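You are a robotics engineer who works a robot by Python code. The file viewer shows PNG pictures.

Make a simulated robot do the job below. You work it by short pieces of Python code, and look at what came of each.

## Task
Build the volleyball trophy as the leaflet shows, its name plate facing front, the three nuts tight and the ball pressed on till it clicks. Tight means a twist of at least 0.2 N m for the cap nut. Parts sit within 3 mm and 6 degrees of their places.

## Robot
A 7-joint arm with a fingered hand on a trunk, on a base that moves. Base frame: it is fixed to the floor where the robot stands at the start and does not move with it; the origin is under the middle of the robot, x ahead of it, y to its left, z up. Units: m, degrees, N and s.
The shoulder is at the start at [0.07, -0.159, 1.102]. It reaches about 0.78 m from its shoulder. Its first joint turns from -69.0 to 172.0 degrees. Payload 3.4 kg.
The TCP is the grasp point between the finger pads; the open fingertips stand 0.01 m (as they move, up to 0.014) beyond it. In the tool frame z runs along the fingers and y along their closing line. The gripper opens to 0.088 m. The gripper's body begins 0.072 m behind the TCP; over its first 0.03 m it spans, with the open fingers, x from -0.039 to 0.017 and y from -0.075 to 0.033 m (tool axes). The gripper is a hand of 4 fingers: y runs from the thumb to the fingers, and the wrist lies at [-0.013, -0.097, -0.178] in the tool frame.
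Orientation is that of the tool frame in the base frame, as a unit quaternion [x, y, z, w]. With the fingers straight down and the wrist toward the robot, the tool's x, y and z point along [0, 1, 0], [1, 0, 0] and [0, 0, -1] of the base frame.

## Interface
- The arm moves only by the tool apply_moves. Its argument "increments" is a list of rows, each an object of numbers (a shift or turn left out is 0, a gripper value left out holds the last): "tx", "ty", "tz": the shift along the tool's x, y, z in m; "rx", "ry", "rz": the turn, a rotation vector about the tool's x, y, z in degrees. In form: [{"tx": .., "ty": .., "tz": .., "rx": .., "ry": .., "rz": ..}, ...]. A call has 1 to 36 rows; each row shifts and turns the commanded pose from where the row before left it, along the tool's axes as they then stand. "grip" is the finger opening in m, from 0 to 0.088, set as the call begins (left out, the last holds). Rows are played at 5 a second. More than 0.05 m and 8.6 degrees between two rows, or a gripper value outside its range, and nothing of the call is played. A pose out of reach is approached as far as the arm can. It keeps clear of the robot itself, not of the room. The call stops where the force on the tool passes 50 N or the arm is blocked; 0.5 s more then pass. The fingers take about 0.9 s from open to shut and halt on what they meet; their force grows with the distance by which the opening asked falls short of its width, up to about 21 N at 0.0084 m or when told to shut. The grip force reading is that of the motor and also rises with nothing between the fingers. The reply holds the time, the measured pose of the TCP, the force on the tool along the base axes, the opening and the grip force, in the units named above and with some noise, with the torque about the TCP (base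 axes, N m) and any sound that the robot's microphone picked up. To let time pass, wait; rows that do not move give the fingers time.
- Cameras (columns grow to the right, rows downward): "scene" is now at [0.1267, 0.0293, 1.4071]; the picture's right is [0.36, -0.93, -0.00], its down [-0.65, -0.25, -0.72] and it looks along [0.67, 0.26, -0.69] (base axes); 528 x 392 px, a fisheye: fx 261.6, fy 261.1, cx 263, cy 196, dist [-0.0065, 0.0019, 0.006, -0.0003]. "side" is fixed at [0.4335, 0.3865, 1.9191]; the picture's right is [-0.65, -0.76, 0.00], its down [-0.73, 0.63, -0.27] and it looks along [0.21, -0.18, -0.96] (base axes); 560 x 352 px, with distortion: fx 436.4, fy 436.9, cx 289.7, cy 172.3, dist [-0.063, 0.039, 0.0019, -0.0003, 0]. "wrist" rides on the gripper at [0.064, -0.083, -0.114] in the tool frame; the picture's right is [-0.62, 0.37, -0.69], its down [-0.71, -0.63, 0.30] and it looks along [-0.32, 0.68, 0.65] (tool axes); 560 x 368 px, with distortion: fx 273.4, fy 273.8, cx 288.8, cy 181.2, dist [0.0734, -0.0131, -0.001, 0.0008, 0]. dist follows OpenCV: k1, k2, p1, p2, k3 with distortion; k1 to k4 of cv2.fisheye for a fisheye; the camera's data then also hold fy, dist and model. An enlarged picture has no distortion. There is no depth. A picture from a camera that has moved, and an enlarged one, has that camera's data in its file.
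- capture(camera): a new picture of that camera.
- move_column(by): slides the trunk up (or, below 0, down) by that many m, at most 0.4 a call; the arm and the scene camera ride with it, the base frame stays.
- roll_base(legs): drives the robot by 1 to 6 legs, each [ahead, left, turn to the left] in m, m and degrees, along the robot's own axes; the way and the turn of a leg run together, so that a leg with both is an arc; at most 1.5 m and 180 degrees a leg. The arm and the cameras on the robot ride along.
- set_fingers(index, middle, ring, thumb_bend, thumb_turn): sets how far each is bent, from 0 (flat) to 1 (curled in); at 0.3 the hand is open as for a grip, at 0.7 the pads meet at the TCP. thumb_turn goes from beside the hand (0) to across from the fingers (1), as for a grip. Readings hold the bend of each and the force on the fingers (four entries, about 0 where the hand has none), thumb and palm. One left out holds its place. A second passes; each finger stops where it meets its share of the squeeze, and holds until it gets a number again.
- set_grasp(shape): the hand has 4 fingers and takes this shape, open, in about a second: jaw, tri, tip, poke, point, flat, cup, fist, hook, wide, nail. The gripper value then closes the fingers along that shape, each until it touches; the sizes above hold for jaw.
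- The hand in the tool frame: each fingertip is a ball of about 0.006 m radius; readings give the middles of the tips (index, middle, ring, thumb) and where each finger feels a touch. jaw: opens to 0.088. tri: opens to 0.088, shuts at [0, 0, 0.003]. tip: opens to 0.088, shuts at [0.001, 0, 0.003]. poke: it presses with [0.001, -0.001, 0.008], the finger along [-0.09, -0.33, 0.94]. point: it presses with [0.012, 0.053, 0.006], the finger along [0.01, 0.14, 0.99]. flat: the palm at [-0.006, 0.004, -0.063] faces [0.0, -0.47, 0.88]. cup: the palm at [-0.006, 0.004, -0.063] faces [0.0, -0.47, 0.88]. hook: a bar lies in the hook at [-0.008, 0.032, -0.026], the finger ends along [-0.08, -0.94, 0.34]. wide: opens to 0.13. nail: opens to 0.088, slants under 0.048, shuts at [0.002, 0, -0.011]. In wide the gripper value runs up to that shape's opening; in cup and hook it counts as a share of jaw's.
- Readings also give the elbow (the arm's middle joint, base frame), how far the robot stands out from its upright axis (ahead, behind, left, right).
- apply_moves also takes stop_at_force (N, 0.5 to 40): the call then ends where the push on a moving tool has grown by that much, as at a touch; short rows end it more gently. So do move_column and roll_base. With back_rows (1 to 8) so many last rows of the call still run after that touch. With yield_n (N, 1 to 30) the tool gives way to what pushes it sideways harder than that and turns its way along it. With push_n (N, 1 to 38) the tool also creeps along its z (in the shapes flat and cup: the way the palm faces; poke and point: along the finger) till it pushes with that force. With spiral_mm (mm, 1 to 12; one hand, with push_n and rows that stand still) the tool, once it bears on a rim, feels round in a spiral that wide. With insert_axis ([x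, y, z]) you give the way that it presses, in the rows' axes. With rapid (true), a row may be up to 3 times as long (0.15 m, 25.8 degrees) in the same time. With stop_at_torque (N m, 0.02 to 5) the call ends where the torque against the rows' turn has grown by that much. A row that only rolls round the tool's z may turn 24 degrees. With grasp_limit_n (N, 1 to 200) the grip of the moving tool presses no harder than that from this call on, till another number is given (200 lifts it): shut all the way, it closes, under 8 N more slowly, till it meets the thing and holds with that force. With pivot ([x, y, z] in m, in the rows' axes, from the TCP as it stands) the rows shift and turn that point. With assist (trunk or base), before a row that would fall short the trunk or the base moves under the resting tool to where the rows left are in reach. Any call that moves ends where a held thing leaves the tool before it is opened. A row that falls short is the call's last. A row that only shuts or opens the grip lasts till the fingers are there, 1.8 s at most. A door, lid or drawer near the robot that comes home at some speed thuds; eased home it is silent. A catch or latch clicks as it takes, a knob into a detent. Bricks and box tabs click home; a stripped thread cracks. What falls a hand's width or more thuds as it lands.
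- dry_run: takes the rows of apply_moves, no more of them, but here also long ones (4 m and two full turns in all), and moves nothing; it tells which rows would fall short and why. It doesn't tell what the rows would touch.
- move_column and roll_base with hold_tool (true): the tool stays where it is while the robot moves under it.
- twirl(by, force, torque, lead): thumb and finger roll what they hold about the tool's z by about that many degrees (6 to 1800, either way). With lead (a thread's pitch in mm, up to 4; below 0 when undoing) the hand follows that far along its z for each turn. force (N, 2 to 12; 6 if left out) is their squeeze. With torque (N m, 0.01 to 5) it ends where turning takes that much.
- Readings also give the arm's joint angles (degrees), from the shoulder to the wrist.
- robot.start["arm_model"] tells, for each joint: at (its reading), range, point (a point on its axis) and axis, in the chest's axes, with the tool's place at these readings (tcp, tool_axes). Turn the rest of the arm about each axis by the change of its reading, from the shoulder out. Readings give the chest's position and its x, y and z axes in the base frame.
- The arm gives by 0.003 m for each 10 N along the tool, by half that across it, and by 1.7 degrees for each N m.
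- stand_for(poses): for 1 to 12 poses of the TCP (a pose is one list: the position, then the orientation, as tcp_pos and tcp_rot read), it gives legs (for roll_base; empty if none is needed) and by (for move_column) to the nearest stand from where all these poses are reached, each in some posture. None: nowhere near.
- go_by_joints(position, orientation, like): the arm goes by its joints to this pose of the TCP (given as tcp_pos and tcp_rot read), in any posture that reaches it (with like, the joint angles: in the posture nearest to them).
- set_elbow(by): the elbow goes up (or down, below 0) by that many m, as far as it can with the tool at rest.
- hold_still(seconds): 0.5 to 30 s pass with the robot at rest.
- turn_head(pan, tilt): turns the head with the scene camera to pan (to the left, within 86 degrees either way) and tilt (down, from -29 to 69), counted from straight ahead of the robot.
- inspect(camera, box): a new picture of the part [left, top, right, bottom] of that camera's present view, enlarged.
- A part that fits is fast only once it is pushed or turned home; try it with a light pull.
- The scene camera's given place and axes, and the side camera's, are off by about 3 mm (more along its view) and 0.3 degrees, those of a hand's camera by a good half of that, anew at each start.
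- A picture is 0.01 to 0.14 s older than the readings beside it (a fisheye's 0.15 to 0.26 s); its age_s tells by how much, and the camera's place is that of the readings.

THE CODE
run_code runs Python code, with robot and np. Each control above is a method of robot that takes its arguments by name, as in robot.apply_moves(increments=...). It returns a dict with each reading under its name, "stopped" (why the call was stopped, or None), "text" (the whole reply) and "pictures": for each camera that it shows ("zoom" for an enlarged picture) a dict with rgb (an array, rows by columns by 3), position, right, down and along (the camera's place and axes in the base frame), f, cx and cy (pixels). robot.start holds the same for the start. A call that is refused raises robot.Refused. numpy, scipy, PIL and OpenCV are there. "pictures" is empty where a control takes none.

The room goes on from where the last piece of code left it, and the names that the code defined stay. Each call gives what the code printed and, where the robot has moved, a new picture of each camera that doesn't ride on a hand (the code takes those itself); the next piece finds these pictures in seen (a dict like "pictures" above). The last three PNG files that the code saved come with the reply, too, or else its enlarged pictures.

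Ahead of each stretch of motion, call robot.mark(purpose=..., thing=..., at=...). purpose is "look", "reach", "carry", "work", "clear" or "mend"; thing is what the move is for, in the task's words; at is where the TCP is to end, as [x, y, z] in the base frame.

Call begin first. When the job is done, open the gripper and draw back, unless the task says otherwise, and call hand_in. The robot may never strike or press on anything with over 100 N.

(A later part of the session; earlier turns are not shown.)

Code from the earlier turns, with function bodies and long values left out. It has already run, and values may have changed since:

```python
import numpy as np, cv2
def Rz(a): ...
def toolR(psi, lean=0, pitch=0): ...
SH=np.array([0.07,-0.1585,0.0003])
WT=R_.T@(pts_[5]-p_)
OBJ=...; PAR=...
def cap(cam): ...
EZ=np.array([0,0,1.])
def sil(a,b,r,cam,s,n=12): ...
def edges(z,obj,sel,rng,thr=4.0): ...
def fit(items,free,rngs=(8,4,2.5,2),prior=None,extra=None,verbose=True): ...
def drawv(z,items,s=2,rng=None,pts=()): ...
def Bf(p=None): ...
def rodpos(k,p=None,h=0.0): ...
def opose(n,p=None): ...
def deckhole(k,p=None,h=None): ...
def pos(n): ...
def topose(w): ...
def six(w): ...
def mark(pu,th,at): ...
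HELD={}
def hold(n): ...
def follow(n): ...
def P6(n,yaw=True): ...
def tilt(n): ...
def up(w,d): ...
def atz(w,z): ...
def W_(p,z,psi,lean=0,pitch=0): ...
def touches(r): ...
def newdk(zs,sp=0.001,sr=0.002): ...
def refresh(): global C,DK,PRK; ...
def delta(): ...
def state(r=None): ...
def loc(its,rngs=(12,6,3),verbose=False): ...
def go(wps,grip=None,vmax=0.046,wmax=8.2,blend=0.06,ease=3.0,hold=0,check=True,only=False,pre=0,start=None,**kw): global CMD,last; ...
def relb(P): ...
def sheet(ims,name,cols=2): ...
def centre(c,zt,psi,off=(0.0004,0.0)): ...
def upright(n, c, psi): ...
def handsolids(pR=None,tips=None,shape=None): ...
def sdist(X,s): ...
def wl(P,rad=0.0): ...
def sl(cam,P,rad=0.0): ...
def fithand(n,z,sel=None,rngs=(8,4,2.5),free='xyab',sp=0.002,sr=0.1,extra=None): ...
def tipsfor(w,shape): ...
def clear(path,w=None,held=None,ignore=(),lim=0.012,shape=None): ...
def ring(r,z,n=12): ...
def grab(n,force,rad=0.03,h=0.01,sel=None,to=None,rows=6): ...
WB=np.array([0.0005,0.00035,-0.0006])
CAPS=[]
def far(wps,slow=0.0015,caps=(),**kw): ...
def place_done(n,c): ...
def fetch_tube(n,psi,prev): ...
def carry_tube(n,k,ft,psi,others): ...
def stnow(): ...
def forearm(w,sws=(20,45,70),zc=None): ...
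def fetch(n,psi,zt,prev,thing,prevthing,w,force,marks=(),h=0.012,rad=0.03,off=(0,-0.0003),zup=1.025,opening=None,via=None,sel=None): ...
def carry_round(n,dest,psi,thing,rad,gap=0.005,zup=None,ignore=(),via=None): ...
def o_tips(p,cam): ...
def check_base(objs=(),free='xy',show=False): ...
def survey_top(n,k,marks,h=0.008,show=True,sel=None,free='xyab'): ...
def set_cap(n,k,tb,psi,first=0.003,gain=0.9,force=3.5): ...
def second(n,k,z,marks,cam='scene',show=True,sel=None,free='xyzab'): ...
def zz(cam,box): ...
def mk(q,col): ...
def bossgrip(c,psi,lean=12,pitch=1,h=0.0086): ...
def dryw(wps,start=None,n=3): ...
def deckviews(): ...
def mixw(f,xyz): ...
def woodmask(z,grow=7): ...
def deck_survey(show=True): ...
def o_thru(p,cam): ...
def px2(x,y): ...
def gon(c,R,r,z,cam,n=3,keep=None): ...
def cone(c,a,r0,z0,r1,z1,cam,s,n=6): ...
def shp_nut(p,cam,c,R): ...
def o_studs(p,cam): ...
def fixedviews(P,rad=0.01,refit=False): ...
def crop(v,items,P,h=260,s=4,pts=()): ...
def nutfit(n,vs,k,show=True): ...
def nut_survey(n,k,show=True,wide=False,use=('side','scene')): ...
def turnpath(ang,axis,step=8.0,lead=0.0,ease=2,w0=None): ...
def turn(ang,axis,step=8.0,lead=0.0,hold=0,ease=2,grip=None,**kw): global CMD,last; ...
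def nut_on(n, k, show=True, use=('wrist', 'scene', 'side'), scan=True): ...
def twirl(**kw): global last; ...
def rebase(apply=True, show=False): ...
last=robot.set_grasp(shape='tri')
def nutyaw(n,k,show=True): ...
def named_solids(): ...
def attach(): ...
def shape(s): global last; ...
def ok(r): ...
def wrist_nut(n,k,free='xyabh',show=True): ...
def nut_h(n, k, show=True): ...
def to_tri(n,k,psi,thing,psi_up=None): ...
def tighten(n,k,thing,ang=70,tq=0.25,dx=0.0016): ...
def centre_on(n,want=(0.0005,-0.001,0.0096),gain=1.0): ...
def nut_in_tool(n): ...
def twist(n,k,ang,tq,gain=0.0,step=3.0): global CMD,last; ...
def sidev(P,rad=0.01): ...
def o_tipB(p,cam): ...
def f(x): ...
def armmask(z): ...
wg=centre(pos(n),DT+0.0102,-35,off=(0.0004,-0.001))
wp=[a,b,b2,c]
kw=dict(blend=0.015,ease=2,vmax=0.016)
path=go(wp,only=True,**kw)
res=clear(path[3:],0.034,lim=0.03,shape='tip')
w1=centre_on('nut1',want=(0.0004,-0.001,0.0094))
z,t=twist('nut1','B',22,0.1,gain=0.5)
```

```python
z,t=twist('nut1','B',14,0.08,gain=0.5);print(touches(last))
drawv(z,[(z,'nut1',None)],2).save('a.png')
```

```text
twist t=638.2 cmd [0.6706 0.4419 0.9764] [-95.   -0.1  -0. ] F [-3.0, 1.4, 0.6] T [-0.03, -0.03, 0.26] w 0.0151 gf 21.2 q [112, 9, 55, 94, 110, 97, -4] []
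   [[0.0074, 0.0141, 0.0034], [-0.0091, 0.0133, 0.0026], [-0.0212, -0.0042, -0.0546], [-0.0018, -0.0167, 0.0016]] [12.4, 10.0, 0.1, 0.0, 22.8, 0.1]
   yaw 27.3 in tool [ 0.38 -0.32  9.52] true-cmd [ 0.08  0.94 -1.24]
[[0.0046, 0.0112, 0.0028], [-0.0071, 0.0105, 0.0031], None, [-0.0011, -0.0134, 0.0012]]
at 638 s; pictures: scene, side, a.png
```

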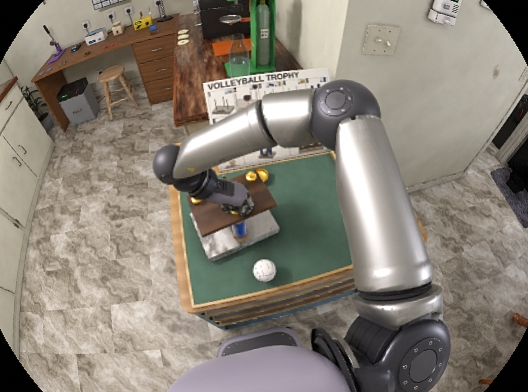

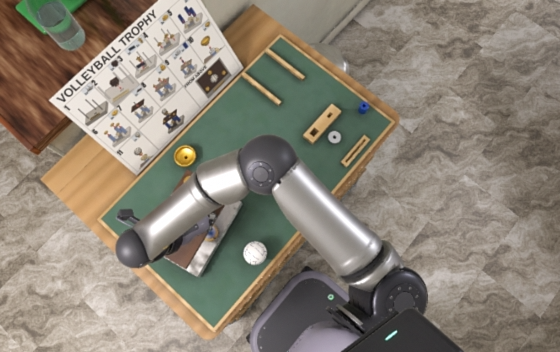

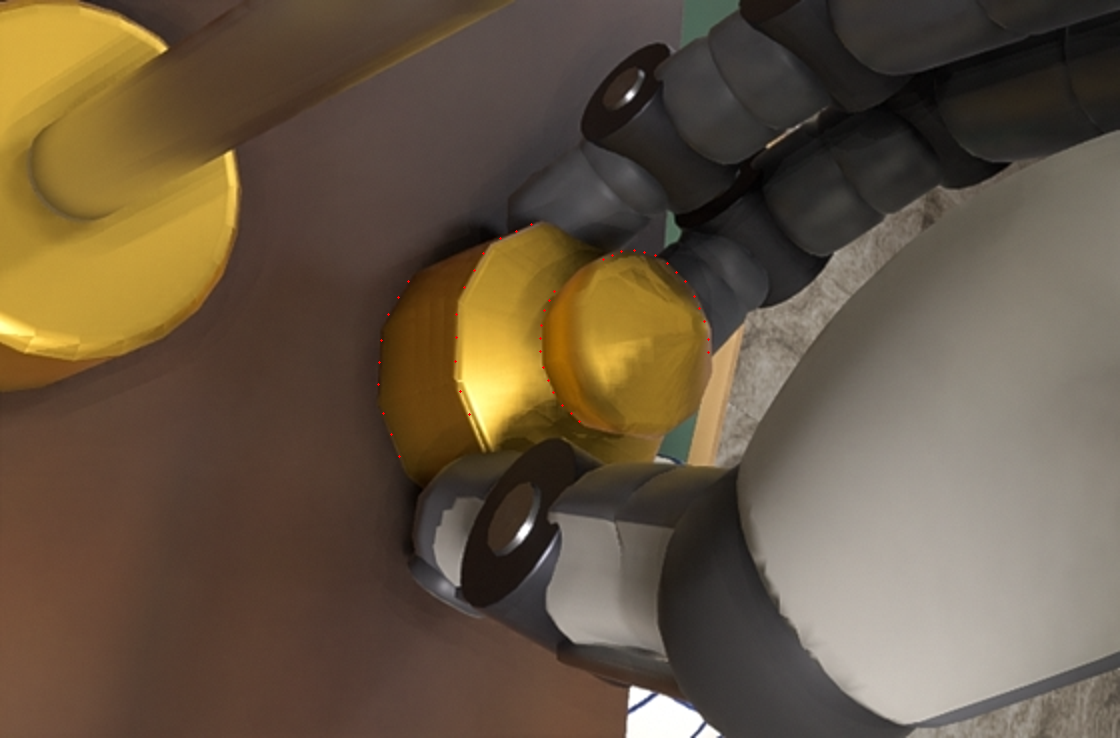

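```python
DONE=['nut3','nut2','nut1'];print(last['elbow'])
scam=np.array(cap('scene')['position']);dcam=np.array(cap('side')['position'])
def armsolids(w,tips,shape,sw=50):
    p,R=topose(w);S=handsolids((p,R),tips,shape);k=lambda a,b,r:('k',p+R@np.array(a),p+R@np.array(b),r)
    S+=[k([.068,-.091,-.122],[.0681,-.091,-.122],.02),k([.068,-.091,-.122],[.005,-.07,-.135],.011),k([-.013,-.047,-.112],[-.013,-.06,-.128],.037)]
    st=stnow();Wr=p+R@WT;Sh=Rz(st[2])@SH+[st[0],st[1],st[3]];d=np.linalg.norm(Wr-Sh);n=(Wr-Sh)/d;a,b=.2809,.2936;x=(a*a-b*b+d*d)/(2*d);h=np.sqrt(max(a*a-x*x,0));u=EZ-n*n[2];u/=np.linalg.norm(u);rt=np.cross(n,u)
    E=Sh+n*x+h*(np.cos(np.radians(sw))*u+np.sin(np.radians(sw))*rt);return S+[('k',Wr,E,.045),('k',E,Sh,.05)]
def seen_frac(w,P,tips,shape):
    out=[]
    for cam in (scam,dcam):
        S=armsolids(w,tips,shape);X=P[:,None]+(cam-P)[:,None]*np.linspace(0.01,.9,200)[None,:,None];okk=np.ones(len(P),bool)
        for q in S: okk&=~(sdist(X,q)<0).any(1)
        out.append(okk.mean())
    return np.round(out,2)
RT=pos('deck')+[0,0,PAR['d_h']+0.0775]
for ps in range(60,-241,-20):
    w=six(W_(RT,RT[2]+0.032,ps));P=np.array([RT+q for q in ring(.012,.004)+ring(.012,.035)+ring(.004,-.004)]);print(ps,seen_frac(w,P,tipsfor(.022,'tri'),'tri'),end=' | ')
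print()
for ps in (-20,-45,-70,-100):
    wg=centre(pos('spacer'),PAR['mz']+0.027,ps);print(ps,end=' ');clear([up(wg,.08),wg],0.042,lim=0.03,shape='tri',ignore=('spacer',));forearm(wg)
```

```text
[0.5944, 0.2933, 1.2911]
60 [0.89 0.61] | 40 [0.   0.14] | 20 [0.53 0.  ] | 0 [0.44 0.  ] | -20 [0.69 0.  ] | -40 [0.78 0.  ] | -60 [0.83 0.  ] | -80 [0.78 0.  ] | -100 [0.56 0.  ] | -120 [0.53 0.  ] | -140 [0.36 0.  ] | -160 [0.17 0.  ] | -180 [0.17 0.  ] | -200 [0.42 0.25] | -220 [0.78 0.56] | -240 [0.94 0.81] | 
-20    clearance: free (1 rows)
   wrist dist 0.449 forearm ['20:spacer 154', '45:spacer 154', '70:spacer 154']
-45    clearance: free (1 rows)
   wrist dist 0.432 forearm ['20:spacer 154', '45:spacer 154', '70:spacer 154']
-70    clearance: free (1 rows)
   wrist dist 0.436 forearm ['20:spacer 154', '45:spacer 154', '70:spacer 154']
-100    clearance: stand-thumb 28mm@1.0 (1 rows)
   wrist dist 0.465 forearm ['20:stand 151', '45:stand 151', '70:stand 151']
at 638 s; pictures: none, as the robot has not moved
```

```python
def reach_part(n,wg,via,w,prevthing,thing,zup,ignore=(),lift_slow=0.02):
    w0=C+np.r_[WB,0,0,0];a=atz(w0,zup);a[4:]=0
    wp=[a]+via+[up(wg,0.04),wg];kw=dict(blend=[0.025]+[0.07]*len(via)+[0.022],caps=[(up(w0,lift_slow),0.016)],slow=0.002)
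    path=far(wp,only=True,**kw);res=clear(path[2:],w,lim=0.03,ignore=(n,)+tuple(ignore))
    if any(v[0]<0.005 for v in res.values()): raise Exception('clearance')
    mark('clear',prevthing,a);mark('reach',thing,wg)
    return ok(far(wp,grip=w,pre=2,hold=1,**kw))
wg=centre(pos('spacer'),PAR['mz']+0.023,-60,off=(0.0002,-0.0008))
reach_part('spacer',wg,[W_((.665,.27),1.02,-80),W_((.672,-.04),.93,-62)],0.042,'third cap nut','blue spacer',1.03)
z=wl(pos('spacer')+[0,0,.018],0.03);loc([(z,'spacer',None)],rngs=(16,8,4),verbose=True)
print(np.round(toolR(wg[3]).T@(state()-wg)[:3]*1e3,2),last['fingertips'])
drawv(z,[(z,'spacer',None)],2).save('a.png')
```

```text
21 every row is in reach
   clearance: rodB-thumb 18mm@0.0, capR-thumb 26mm@0.0, nut1-thumb 10mm@0.0, deck-index 15mm@0.0, boss-thumb 25mm@0.0, deckrod-thumb 26mm@0.0 (19 rows)
24 rows t=644.7 cmd [ 0.6726 -0.0803  0.8356] [-60.   0.  -0.] F [-0.3, -0.1, 0.9] T [-0.01, -0.02, 0.02] w 0.0421 gf 0.1 q [144, 114, 21, 94, 32, 62, -102] []
wrist/spacer:91,0.40
e173_0=0.0011(0.02) e173_1=0.0003(0.09) e173_2=0.0002(0.11) e173_3=0.0006(0.55) e173_4=-0.0001(0.54) e173_5=-0.0000(0.60)
   true-cmd mm [1.13 0.31 0.2 ] deg [ 0.04 -0.   -0.  ]
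[ 0.7   0.39 -0.62] [[0.0066, 0.0262, 0.0028], [-0.0083, 0.027, 0.0041], [-0.0208, -0.0063, -0.0462], [0.0004, -0.028, 0.0032]]
at 645 s; pictures: scene, side, a.png
```

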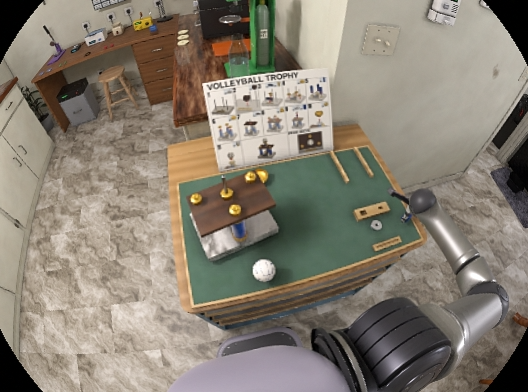

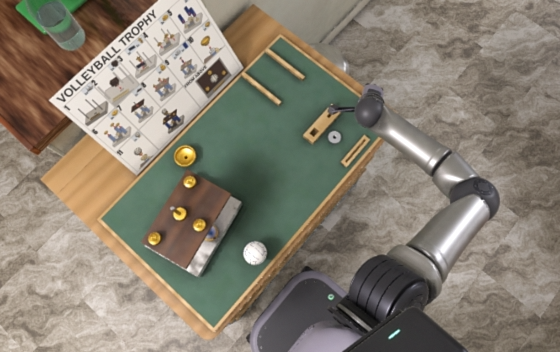

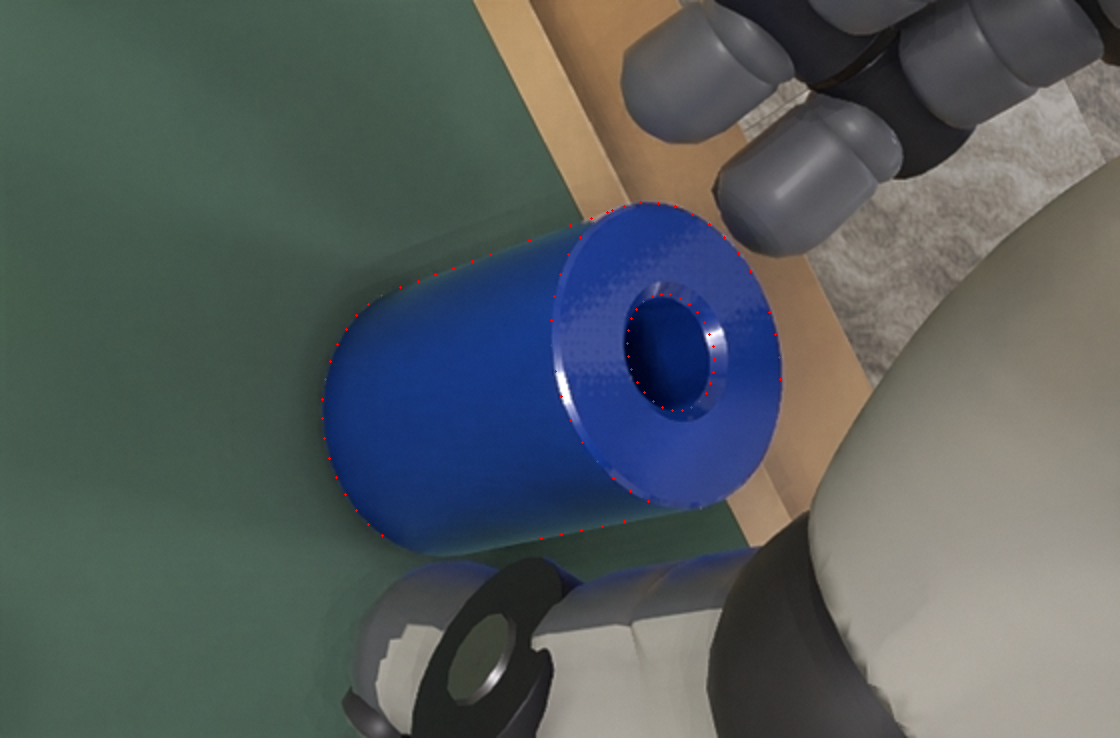

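```python
def survey_trophy(show=True):
    cB,RB=Bf();t=sidev(cB+[0,0,.1],0.14);s=sl('scene',cB+[0,0,.1],0.14);t1=sidev(pos('deck')+[0,0,.05]);s1=sl('scene',pos('deck')+[0,0,.05],0.01)
    prs=newdk([s,s1],0.0008,0.0006);sv=dict(PAR)
    for q in (t,s,t1,s1): q['hand']=False
    its=[(t,'deck',['top','bot']),(s,'deck',['top','bot','v']),(t,'base',['top']),(s,'base',['top']),(t1,'deck',['boss','rod']),(s1,'deck',['boss','rod'])]+[(q,n,['top','bot']) for q in (t,s) for n in DONE]
    fr=['deckx','decky','deckz','deckh','decka','deckb','bx','by','bh']
    fit(its,fr+list(prs),rngs=(4,2.5),prior={**prs,'decka':(0,.003),'deckb':(0,.003)},verbose=False);attach()
    print({k:round((PAR[k]-sv[k])*1e3,2) for k in fr},[relb(deckhole(k)-rodpos(k))[:2] for k in 'LRB'])
    c,R=opose('deck');tipP=c+R[:,2]*(PAR['d_h']+0.0775)
    if show: sheet([drawv(t,its,1.4),drawv(s,its,1.0),crop(t1,its,tipP,s=5,pts=[tipP]),crop(s1,its,tipP,s=5,pts=[tipP])],'b.png')
    return tipP
RT=survey_trophy();print(RT)
z=grab('spacer',10,h=0.018,to=None)
drawv(z,[(z,'spacer',None)],2).save('a.png')
```

```text
{'deckx': 0.14, 'decky': 0.04, 'deckz': -0.94, 'deckh': 0.24, 'decka': 0.78, 'deckb': 0.24, 'bx': -0.06, 'by': 0.04, 'bh': -1.27} [array([ 1.21, -0.47]), array([ 0.4 , -0.47]), array([ 0.81, -0.07])]
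[0.7185 0.4607 1.042 ]
still t=646.8 cmd [ 0.6728 -0.0802  0.8356] [-60.   0.  -0.] F [-0.1, -0.3, -0.4] T [-0.01, 0.01, -0.01] w 0.0157 gf 7.1 q [144, 114, 21, 94, 32, 62, -102] ['mean force: [-0.04, 0.11, -0.27]']
   spacer moved mm [1.38 0.08 0.  ] tilt [1.77 0.63] in tool mm [ 0.52 -0.6  23.62] pts 81 res 0.35
    [[0.0069, 0.014, 0.0044], [-0.0077, 0.0119, 0.0037], [-0.0205, -0.0063, -0.0514], [-0.0005, -0.0167, 0.0015]] [[0.0056, 0.0101, 0.0032], [-0.0054, 0.009, 0.0033], None, [0.0014, -0.012, 0.0018]] [3.2, 3.9, 0.0, 0.0, 6.7, 0.0]
at 647 s; pictures: scene, side, b.png, a.png
```

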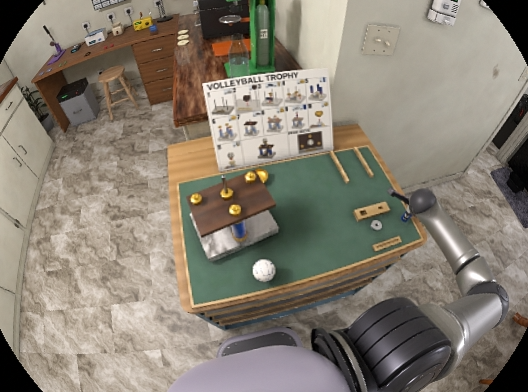

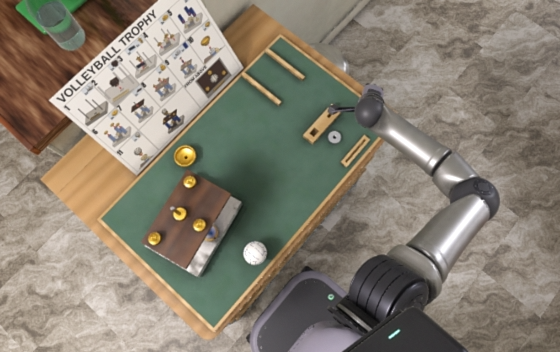

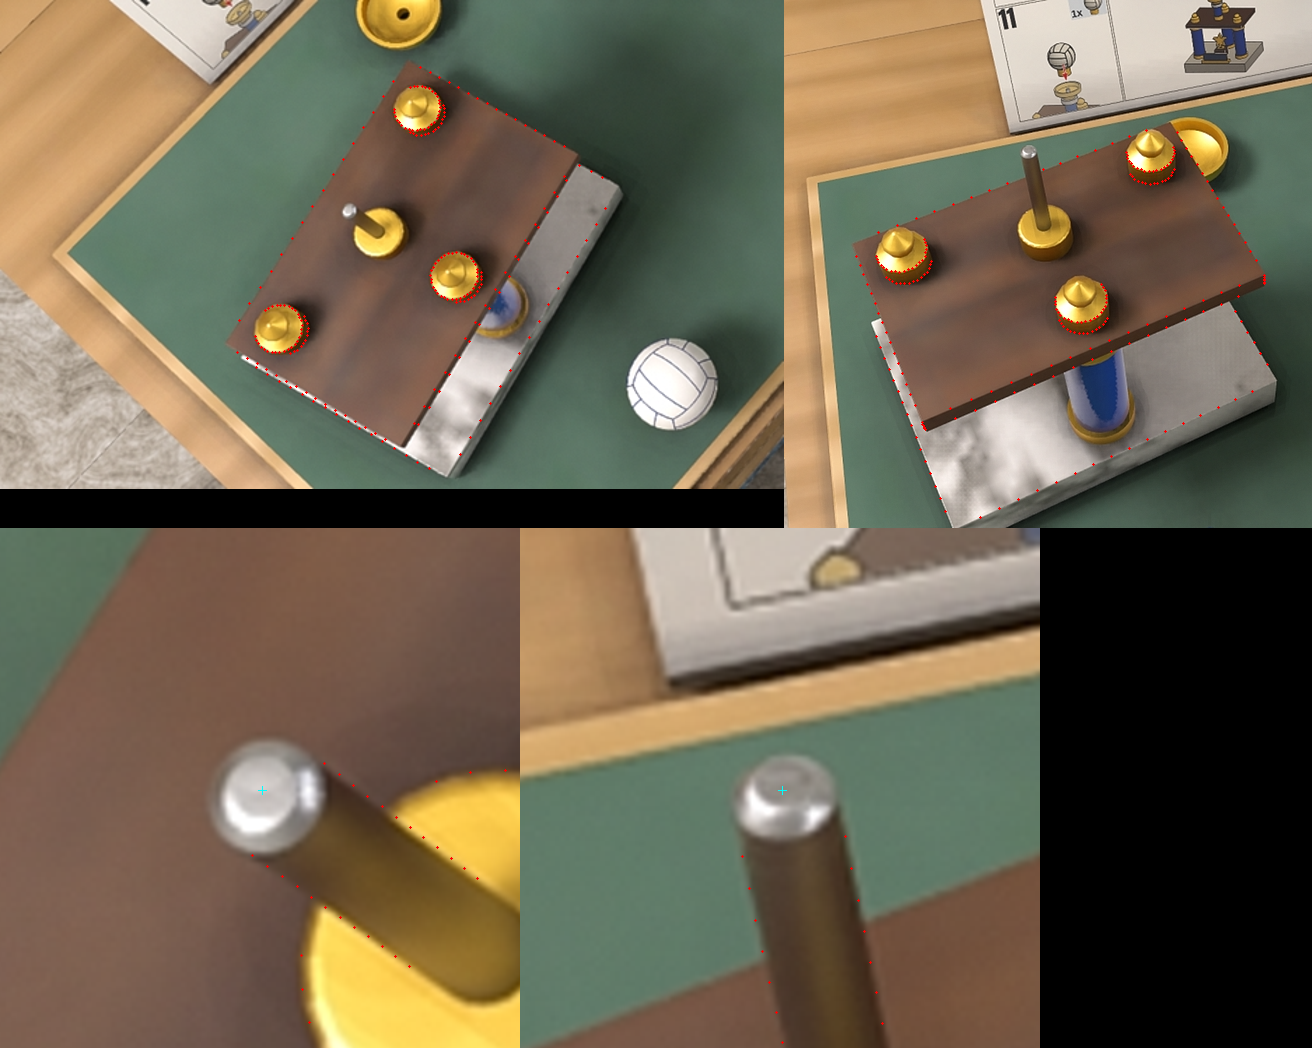

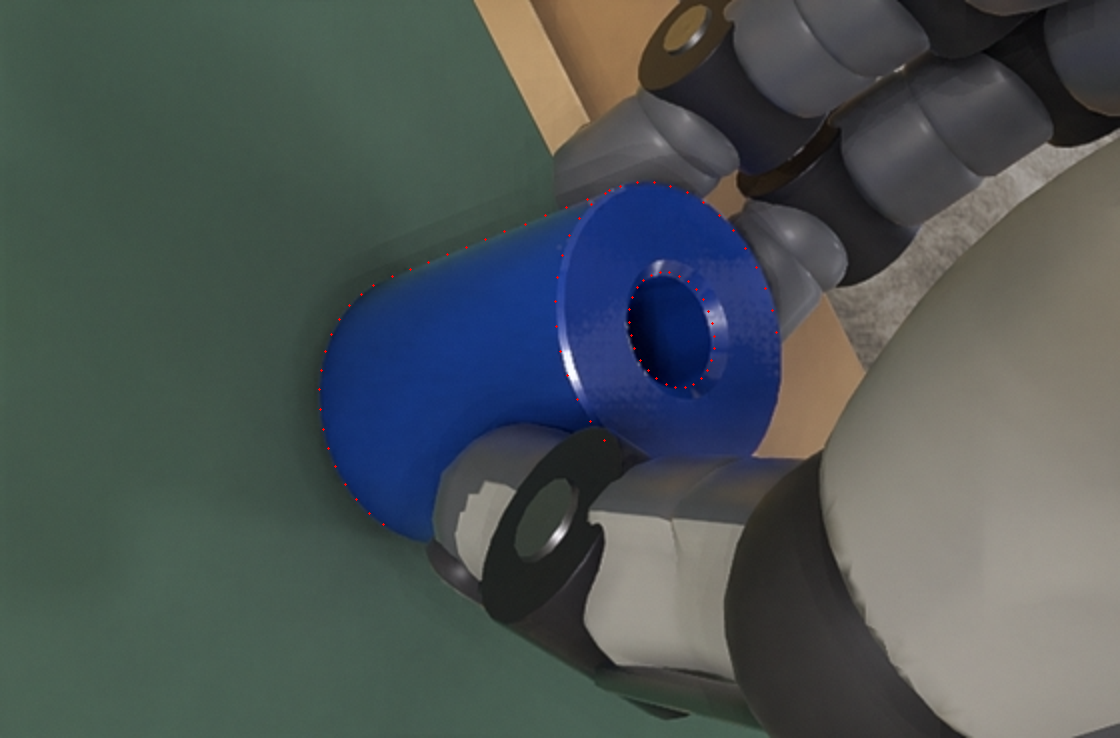

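```python
DT=pos('deck')[2]+PAR['d_h'];RT[2]=1.0423
def o_drod(p,cam):
    c,R=opose('deck',p);a=R[:,2];t=c+a*p['d_h'];return {'rod'+str(s):sil(t+a*p['rod0'],t+a*.0745,p['d_rr'],cam,s,12) for s in (1,-1)}
OBJ['drod']=o_drod;PAR['rod0']=0.02
def carry_top(n,psi,thing,rad,hgt,gap=0.004,via=None):
    wt=upright(n,RT,psi);w0=state();print(wt)
    wp=[up(w0,0.07)]+(via or [atz(w0+0.35*(wt-w0),wt[2]-0.01)])+[atz(w0+0.98*(wt-w0),wt[2]+0.035),up(wt,gap)];kw=dict(blend=[0.04]+[0.08]*(len(wp)-3)+[0.025],ease=4,vmax=0.044,slow=0.0015)
    path=far(wp,only=True,**kw);res=clear(path[:-2],held=(n,ring(rad,0)+ring(rad,hgt)),lim=0.04)
    if any(v[0]<0.004 for v in res.values()): raise Exception('clearance')
    mark('carry',thing,wt);ok(far(wp,hold=2,**kw));print('  ',last['fingertips'],touches(last),last['finger forces'])
def top_survey(n,hgt,sel=None,below=(),show=True,rad=0.036):
    follow(n);z=wl(pos(n)+[0,0,hgt/2-.008],rad);zb=wl([pos('deck'),RT],0.07)
    s=sl('scene',Bf()[0]+[0,0,.1],0.14);s1=sl('scene',pos(n)+[0,0,-.01],0.01);prs=newdk([s,s1],0.0008,0.0006);sw=armmask(dict(s));sw['hand']=False
    lm=[(zb,'deck',['top','boss']),(zb,'drod',None),(z,'drod',None)]+[(zb,m,['top','bot']) for m in DONE]+[(q,m,['top','s1','s2','bot']) for m in below for q in (zb,)]
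    loc(lm,rngs=(10,5,2.5));follow(n);fithand(n,z,sel,rngs=(14,8,4,2.5))
    ls=[(sw,'deck',['top','bot','v']),(s,'base',['top']),(s1,'drod',None),(s1,'deck',['boss'])]+[(s1,m,['top','s1','s2','bot']) for m in below]+[(s,'nut1',['top','bot'])]
    fit(ls,list(prs),rngs=(4,2.5),prior=prs,verbose=False)
    pr={**PRK,**prs,n+'z':(PAR[n+'z'],0.002)};its=lm+ls+[(z,n,sel),(s1,n,sel)]
    fit(its,P6(n,False)+list(PRK)+list(prs),rngs=(4,2.5,2),prior=pr,verbose=False);hold(n)
    print('   true-cmd',np.round(delta()[:3]*1e3,2),'in tool',np.round(HELD[n][0]*1e3,2),'tilt',tilt(n)[:2],'part - rod tip',relb(pos(n)-RT),[int(edges(v,n,sel,3)[0].sum()) for v in (z,s1)])
    if show: sheet([drawv(z,its,1.5,pts=[RT]),crop(s1,its,pos(n),h=276,s=3.2,pts=[RT])],'a.png')
    return z,zb,s1
carry_top('spacer',-60,'blue spacer',0.012,0.031)
vs=top_survey('spacer',0.031)
```

```text
[  0.7181   0.4606   1.0659 -60.      -0.3035  -1.8165]
22 every row is in reach
   clearance: deckrod-held 12mm@20.0, stand-thumb 39mm@0.0 (20 rows)
24 rows t=652.5 cmd [0.7174 0.4602 1.0702] [-60.   -0.3  -1.8] F [-0.7, -0.4, 0.6] T [-0.03, -0.02, -0.01] w 0.0146 gf 9.6 q [125, 10, 59, 95, 100, 97, -39] ['mean force: [0.2, 0.2, 0.02]']
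   [[0.0071, 0.0128, 0.0029], [-0.0068, 0.0122, 0.0042], [-0.0203, -0.0033, -0.0563], [-0.0003, -0.0154, 0.0019]] [[0.0071, 0.01, 0.0032], [-0.0052, 0.0085, 0.0026], None, [0.0015, -0.0115, 0.0017]] [4.8, 4.5, 0.1, 0.0, 8.9, 0.0]
   true-cmd mm [ 0.56  0.84 -1.09] deg [ 0.02  0.03 -0.03]
   spacer moved mm [ 0.94 -0.05  0.  ] tilt [ 0.09 -0.29] in tool mm [ 1.31 -0.08 23.63] pts 83 res 0.49
   true-cmd [ 0.66  0.84 -0.83] in tool [ 1.67 -0.62 22.55] tilt [-0.24 -0.35] part - rod tip [1.28 0.68 4.45] [83, 54]
at 653 s; pictures: scene, side, a.png
```

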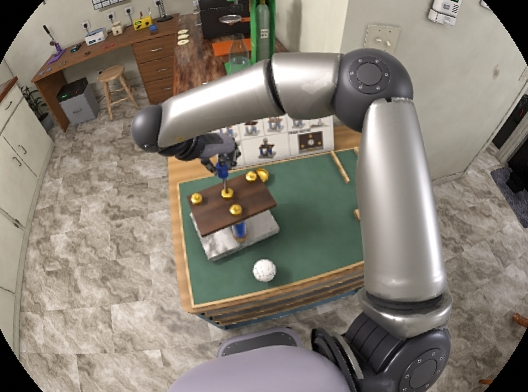

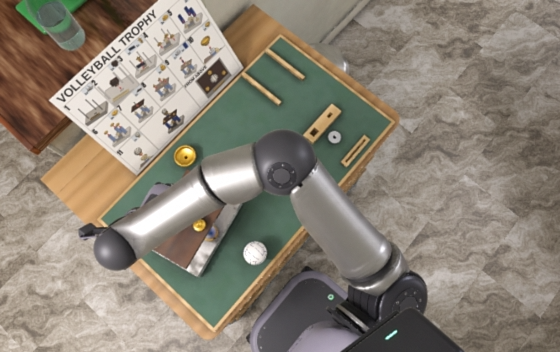

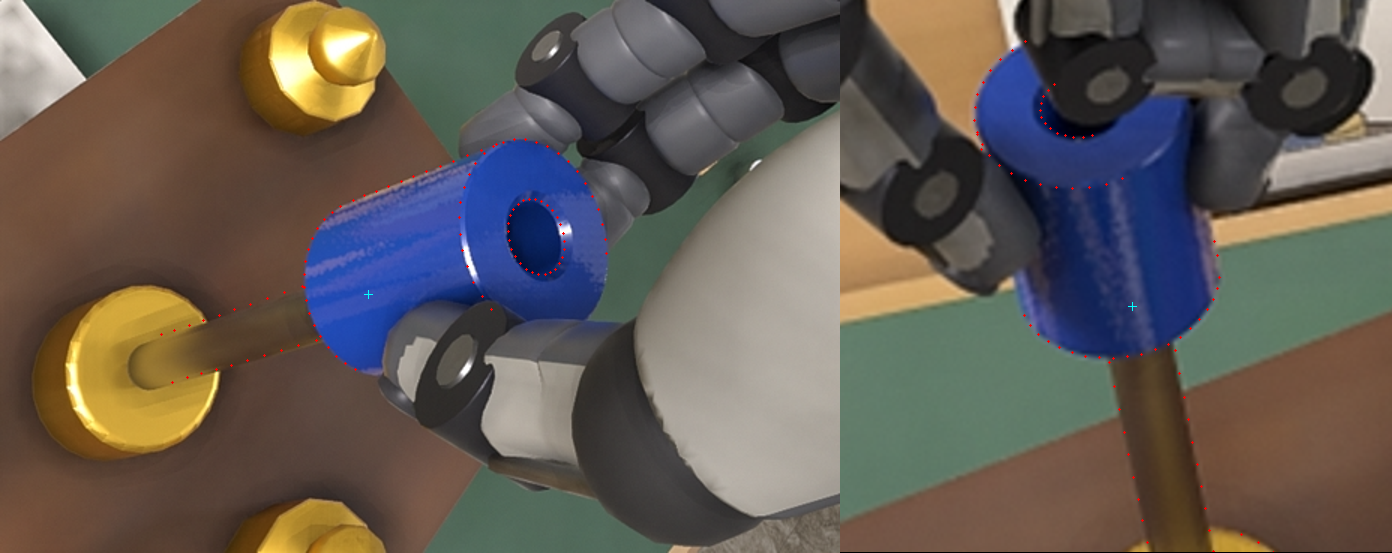

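```python
def slide_on(n,zseat,gain=0.85,force=3.0,first=0.002,over=0.0012,psi=None,**kw):
    w0=state();wu=upright(n,RT,w0[3] if psi is None else psi);w1=wu.copy();w1[:2]=w0[:2]+gain*(wu-w0)[:2];w1[2]=min(wu[2]+first,w0[2]-0.0003);w2=atz(w1,wu[2]+zseat-RT[2]-over)
    CAPS[:]=[(w1,0.0008),(up(w1,-0.004),0.0012),(w2,0.001)]
    try: return go([w1,w2],vmax=0.005,ease=0,blend=0.0003,stop_at_force=force,hold=2,check=False,**kw)
    finally: CAPS[:]=[]
ZB=DT+PAR['d_bh']
r=slide_on('spacer',ZB)
print(last['fingertips'],touches(last),last['finger forces'])
vs=top_survey('spacer',0.031);print('above boss %.2f'%((pos('spacer')[2]-ZB)*1e3))
```

```text
23 rows t=657.5 cmd [0.7169 0.4587 1.0022] [-60.1  -0.6  -1.5] F [-2.3, -1.9, 0.3] T [0.01, -0.01, 0.01] w 0.0141 gf 10.0 q [118, 8, 54, 96, 95, 91, -34] ["stopped in row 22: the force on the tool changed by as much as was asked; the commanded pose now lies on the row's line, as far along as the tool got"]
[[0.0071, 0.0123, 0.0029], [-0.0074, 0.0108, 0.0034], [-0.0203, -0.0033, -0.0563], [-0.0001, -0.0141, 0.0025]] [[0.006, 0.0096, 0.0032], [-0.0052, 0.0082, 0.0078], None, [0.0013, -0.0121, 0.0017]] [4.7, 5.1, 0.0, 0.0, 8.7, 0.0]
   true-cmd mm [-0.03  0.29 -0.76] deg [0.01 0.03 0.03]
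   spacer moved mm [0.34 0.69 0.  ] tilt [ 0.24 -0.08] in tool mm [ 2.31 -1.04 22.53] pts 68 res 0.21
   true-cmd [-0.08  0.32 -0.6 ] in tool [ 2.53 -1.41 21.85] tilt [ 0.04 -0.07] part - rod tip [  0.02   0.24 -62.6 ] [68, 43]
above boss 2.20
at 657 s; pictures: scene, side, a.png
```

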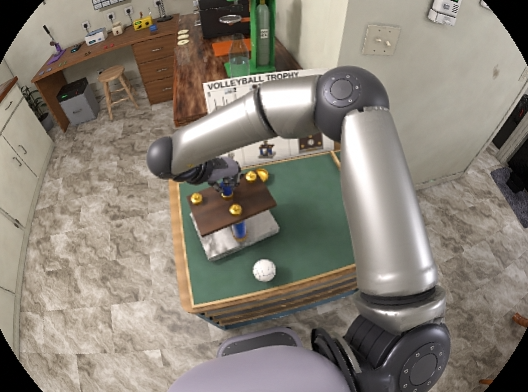

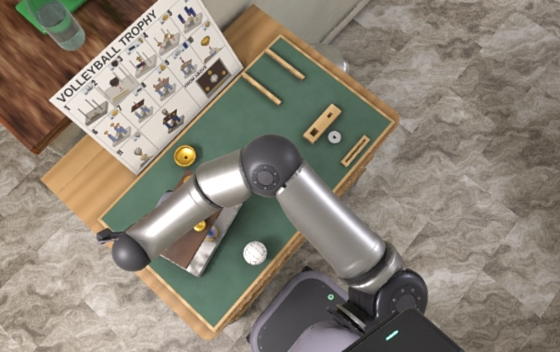

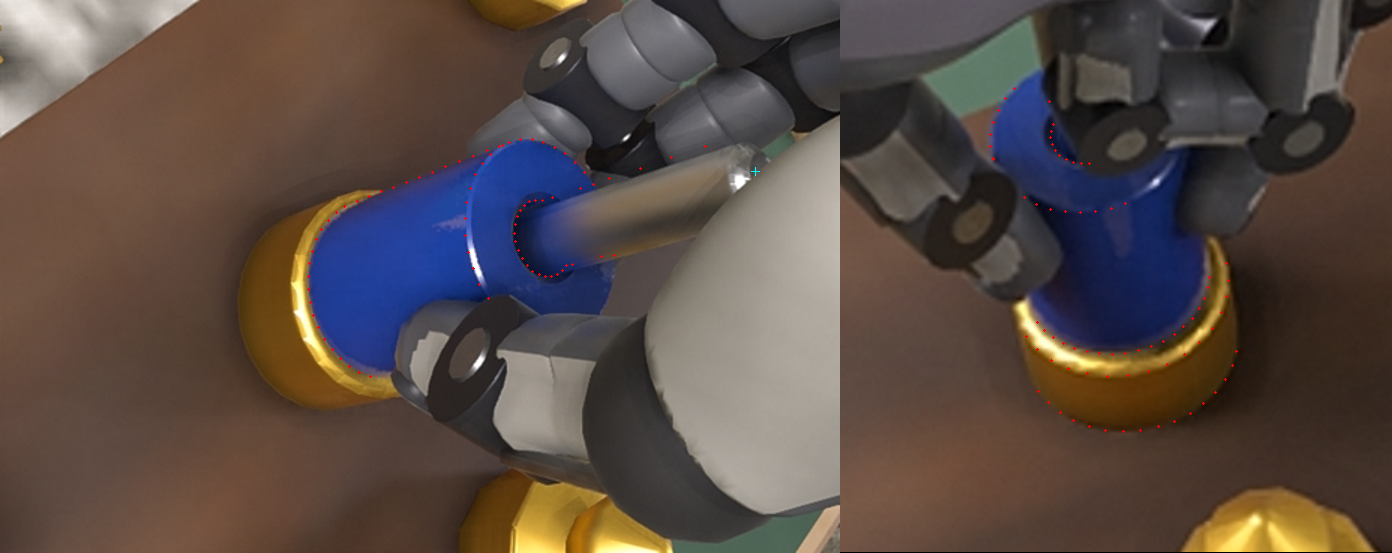

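```python
place_done('spacer',np.r_[pos('deck')[:2],ZB+0.0005])
wg=centre(pos('washer'),PAR['mz']+0.0097,-78,off=(0.0002,-0.0006))
reach_part('washer',wg,[W_((.69,.30),1.075,-66),W_((.665,.06),.93,-77)],0.050,'blue spacer','silver washer',1.085,ignore=('spacer','deckrod'),lift_slow=0.03)
z=wl(pos('washer')+[0,0,.006],0.034);loc([(z,'washer',None)],rngs=(16,8,4),verbose=True)
print(np.round(toolR(wg[3]).T@(state()-wg)[:3]*1e3,2),last['fingertips'],last['finger forces'])
drawv(z,[(z,'washer',None)],2).save('a.png')
```

```text
21 every row is in reach
   clearance: stand-index 17mm@19.0 (19 rows)
24 rows t=663.5 cmd [0.6623 0.0334 0.8226] [-78.   0.  -0.] F [0.1, -0.1, -0.2] T [0.01, 0.0, -0.02] w 0.0495 gf 0.0 q [123, 72, 11, 108, 49, 67, -40] []
wrist/washer:87,0.48
e180_0=0.0003(0.04) e180_1=0.0001(0.10) e180_2=-0.0002(0.14) e180_3=0.0000(0.59) e180_4=-0.0001(0.59) e180_5=0.0000(0.60)
   true-cmd mm [ 0.27  0.09 -0.17] deg [ 0. -0.  0.]
[-0.25  0.32 -0.55] [[0.0079, 0.0316, 0.0032], [-0.0076, 0.0314, 0.0035], [-0.0206, -0.0052, -0.0469], [0.0004, -0.0315, 0.0026]] [0.1, 0.1, 0.0, 0.0, 0.0, 0.0]
at 664 s; pictures: scene, side, a.png
```

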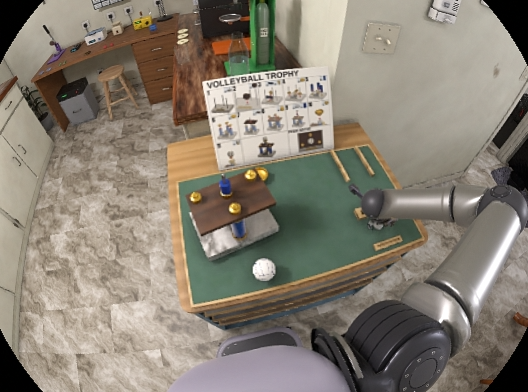

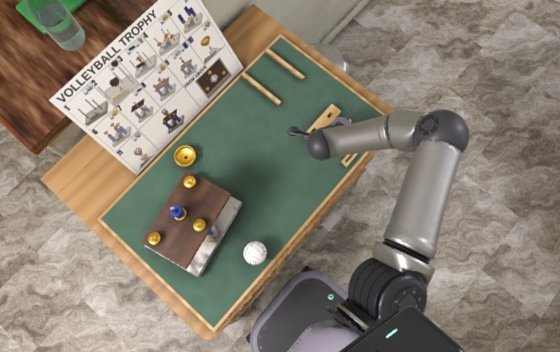

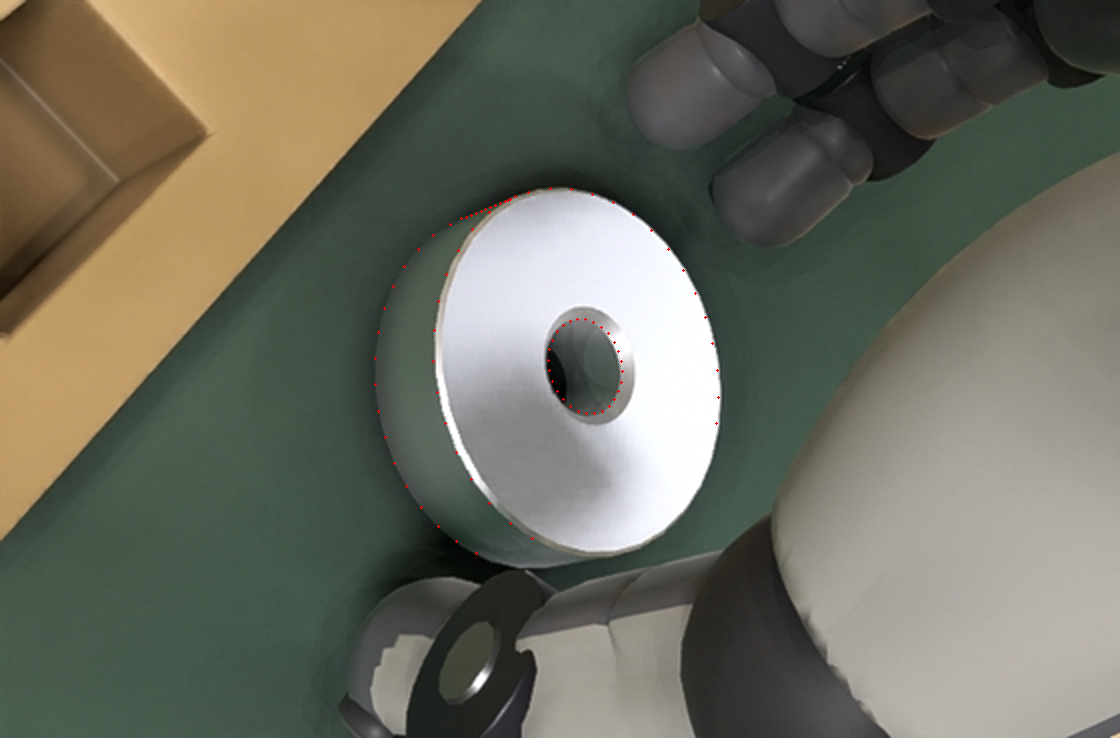

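```python
PAR['w_i']=0.0055;fit([(z,'washer',None)],['w_i','w_h']+list(PRK),rngs=(3,2),prior=PRK)
# check the spacer's seat while the trophy is in free view
t1=sidev(pos('spacer')+[0,0,.02]);s=sl('scene',Bf()[0]+[0,0,.1],0.14);s1=sl('scene',pos('spacer')+[0,0,.02],0.01);prs=newdk([s,s1],0.0008,0.0006)
for q in (t1,s,s1): q['hand']=False
its=[(s,'deck',['top','bot','v']),(s,'base',['top']),(s1,'deck',['boss']),(s1,'spacer',None),(t1,'spacer',None)]
fit(its,['spacerx','spacery','spacerz']+list(prs),rngs=(4,2.5),prior=prs,verbose=False);print('spacer',relb(pos('spacer')-pos('deck')-[0,0,PAR['d_h']]))
w1=state();w1[2]=PAR['mz']+0.0092
z=grab('washer',10,h=0.006,to=w1,rad=0.034)
sheet([drawv(z,[(z,'washer',None)],1.5),crop(s1,its,pos('spacer'),h=276,s=4)],'a.png')
```

```text
wrist/washer:81,0.20
w_i=0.0056(0.04) w_h=0.0092(0.07) e180_0=0.0003(0.04) e180_1=-0.0000(0.11) e180_2=-0.0003(0.18) e180_3=0.0000(0.59) e180_4=-0.0001(0.59) e180_5=0.0000(0.60)
spacer [ 0.36  0.05 14.45]
7 rows t=666.3 cmd [0.6624 0.0335 0.8216] [-78.   0.  -0.] F [0.2, 0.2, 0.5] T [-0.02, 0.0, -0.01] w 0.026 gf 10.3 q [123, 72, 11, 108, 49, 67, -40] ['mean force: [0.11, -0.08, -0.18]']
   washer moved mm [ 1.17 -0.89  0.  ] tilt [0.14 0.86] in tool mm [1.35 0.15 9.11] pts 66 res 0.25
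    [[0.0075, 0.0191, 0.0026], [-0.0082, 0.0163, 0.0026], [-0.0214, -0.0037, -0.0546], [0.0006, -0.0195, 0.002]] [[0.0057, 0.0152, 0.0035], [-0.0062, 0.014, 0.0029], None, [0.0011, -0.0155, 0.0021]] [4.8, 4.4, 0.0, 0.0, 8.9, 0.0]
at 666 s; pictures: scene, side, a.png
```

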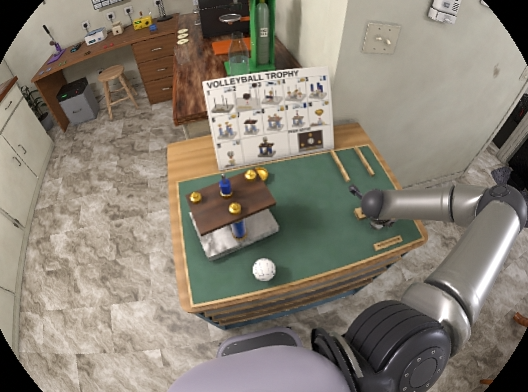

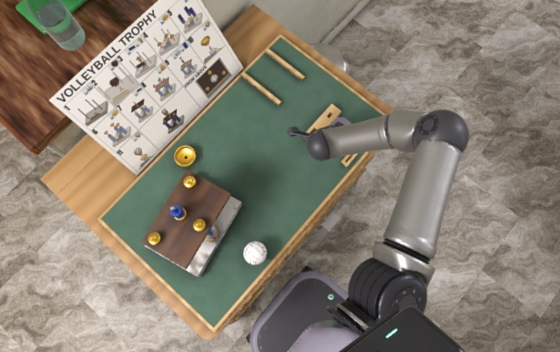

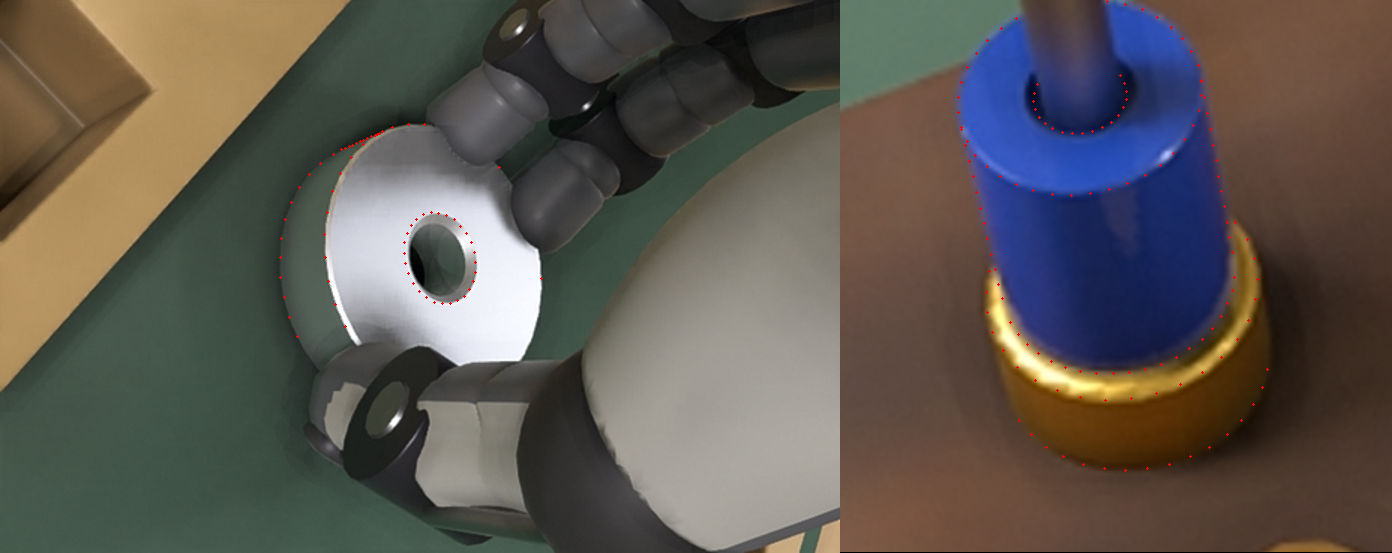

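```python
PAR['rod0']=0.050
carry_top('washer',-60,'silver washer',0.017,0.009)
vs=top_survey('washer',0.009,below=('spacer',))
```

```text
[  0.7171   0.4601   1.0514 -60.       0.8204  -0.314 ]
20 every row is in reach
   clearance: deckrod-thumb 14mm@18.0, stand-held 17mm@0.0 (18 rows)
22 rows t=670.8 cmd [0.7167 0.4596 1.0561] [-60.    0.8  -0.3] F [-0.1, -0.3, -0.2] T [-0.01, -0.03, -0.03] w 0.0254 gf 10.4 q [128, 9, 53, 97, 102, 90, -38] ['mean force: [0.46, -0.2, -0.35]']
   [[0.0071, 0.0177, 0.0028], [-0.0082, 0.0163, 0.0026], [-0.0214, -0.0037, -0.0546], [0.0006, -0.0195, 0.002]] [[0.0056, 0.0153, 0.0028], [-0.0059, 0.0144, 0.0032], None, [0.001, -0.0164, 0.0033]] [4.3, 4.3, 0.0, 0.0, 8.1, 0.1]
   true-cmd mm [ 0.3   0.26 -0.71] deg [-0.02  0.01 -0.09]
   washer moved mm [ 0.44 -0.16  0.  ] tilt [-0.33 -0.53] in tool mm [1.65 0.51 9.12] pts 62 res 0.26
   true-cmd [ 0.36  0.26 -0.6 ] in tool [ 1.92 -0.02  8.38] tilt [-0.08 -0.24] part - rod tip [0.43 0.06 4.87] [61, 47]
at 671 s; pictures: scene, side, a.png
```

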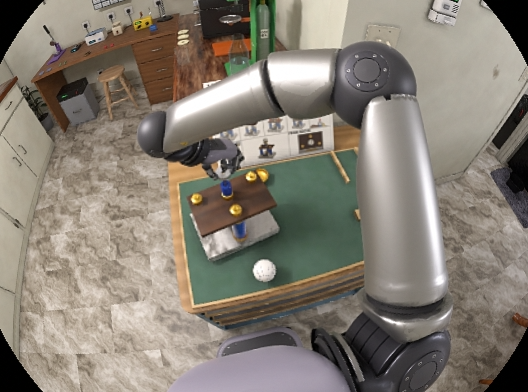

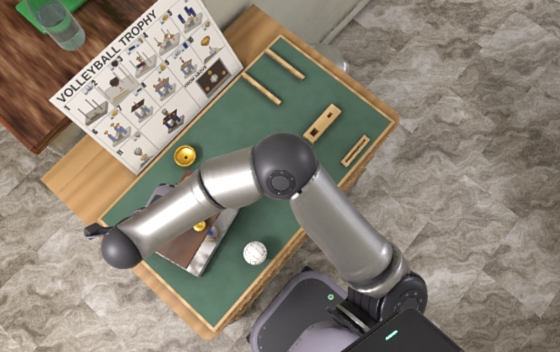

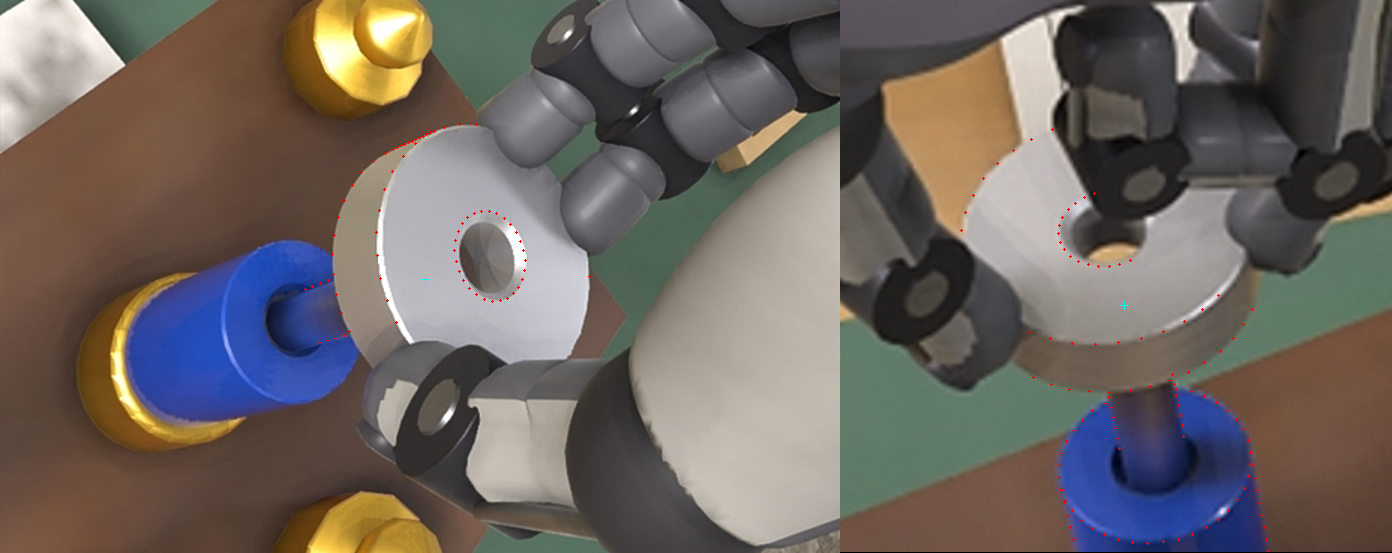

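```python
ZW=pos('spacer')[2]+PAR['s_h']
r=slide_on('washer',ZW,gain=0.4)
print(last['fingertips'],touches(last),last['finger forces'])
vs=top_survey('washer',0.009,below=('spacer',));print('above spacer %.2f'%((pos('washer')[2]-ZW)*1e3))
```

```text
17 rows t=674.3 cmd [0.7166 0.4596 1.0206] [-60.    0.6  -0.1] F [-1.6, -0.8, -0.4] T [0.0, 0.02, -0.01] w 0.0242 gf 10.2 q [124, 8, 51, 97, 100, 87, -36] ["stopped in row 15: the force on the tool changed by as much as was asked; the commanded pose now lies on the row's line, as far along as the tool got"]
[[0.007, 0.0173, 0.0028], [-0.0083, 0.0154, 0.0032], [-0.0209, -0.0033, -0.0547], [-0.0001, -0.018, 0.0012]] [[0.0063, 0.0149, 0.003], [-0.0064, 0.0124, 0.0057], None, [0.001, -0.0164, 0.0017]] [5.2, 4.8, 0.0, 0.1, 8.7, 0.0]
   true-cmd mm [ 0.14  0.11 -0.85] deg [0.01 0.1  0.06]
   washer moved mm [0.11 0.19 0.  ] tilt [0.96 0.91] in tool mm [ 2.1  -0.13  8.38] pts 62 res 0.18
   true-cmd [ 0.11  0.11 -0.74] in tool [ 2.16 -0.24  8.24] tilt [1.05 0.97] part - rod tip [  0.17   0.29 -30.64] [62, 42]
above spacer 1.63
at 674 s; pictures: scene, side, a.png
```

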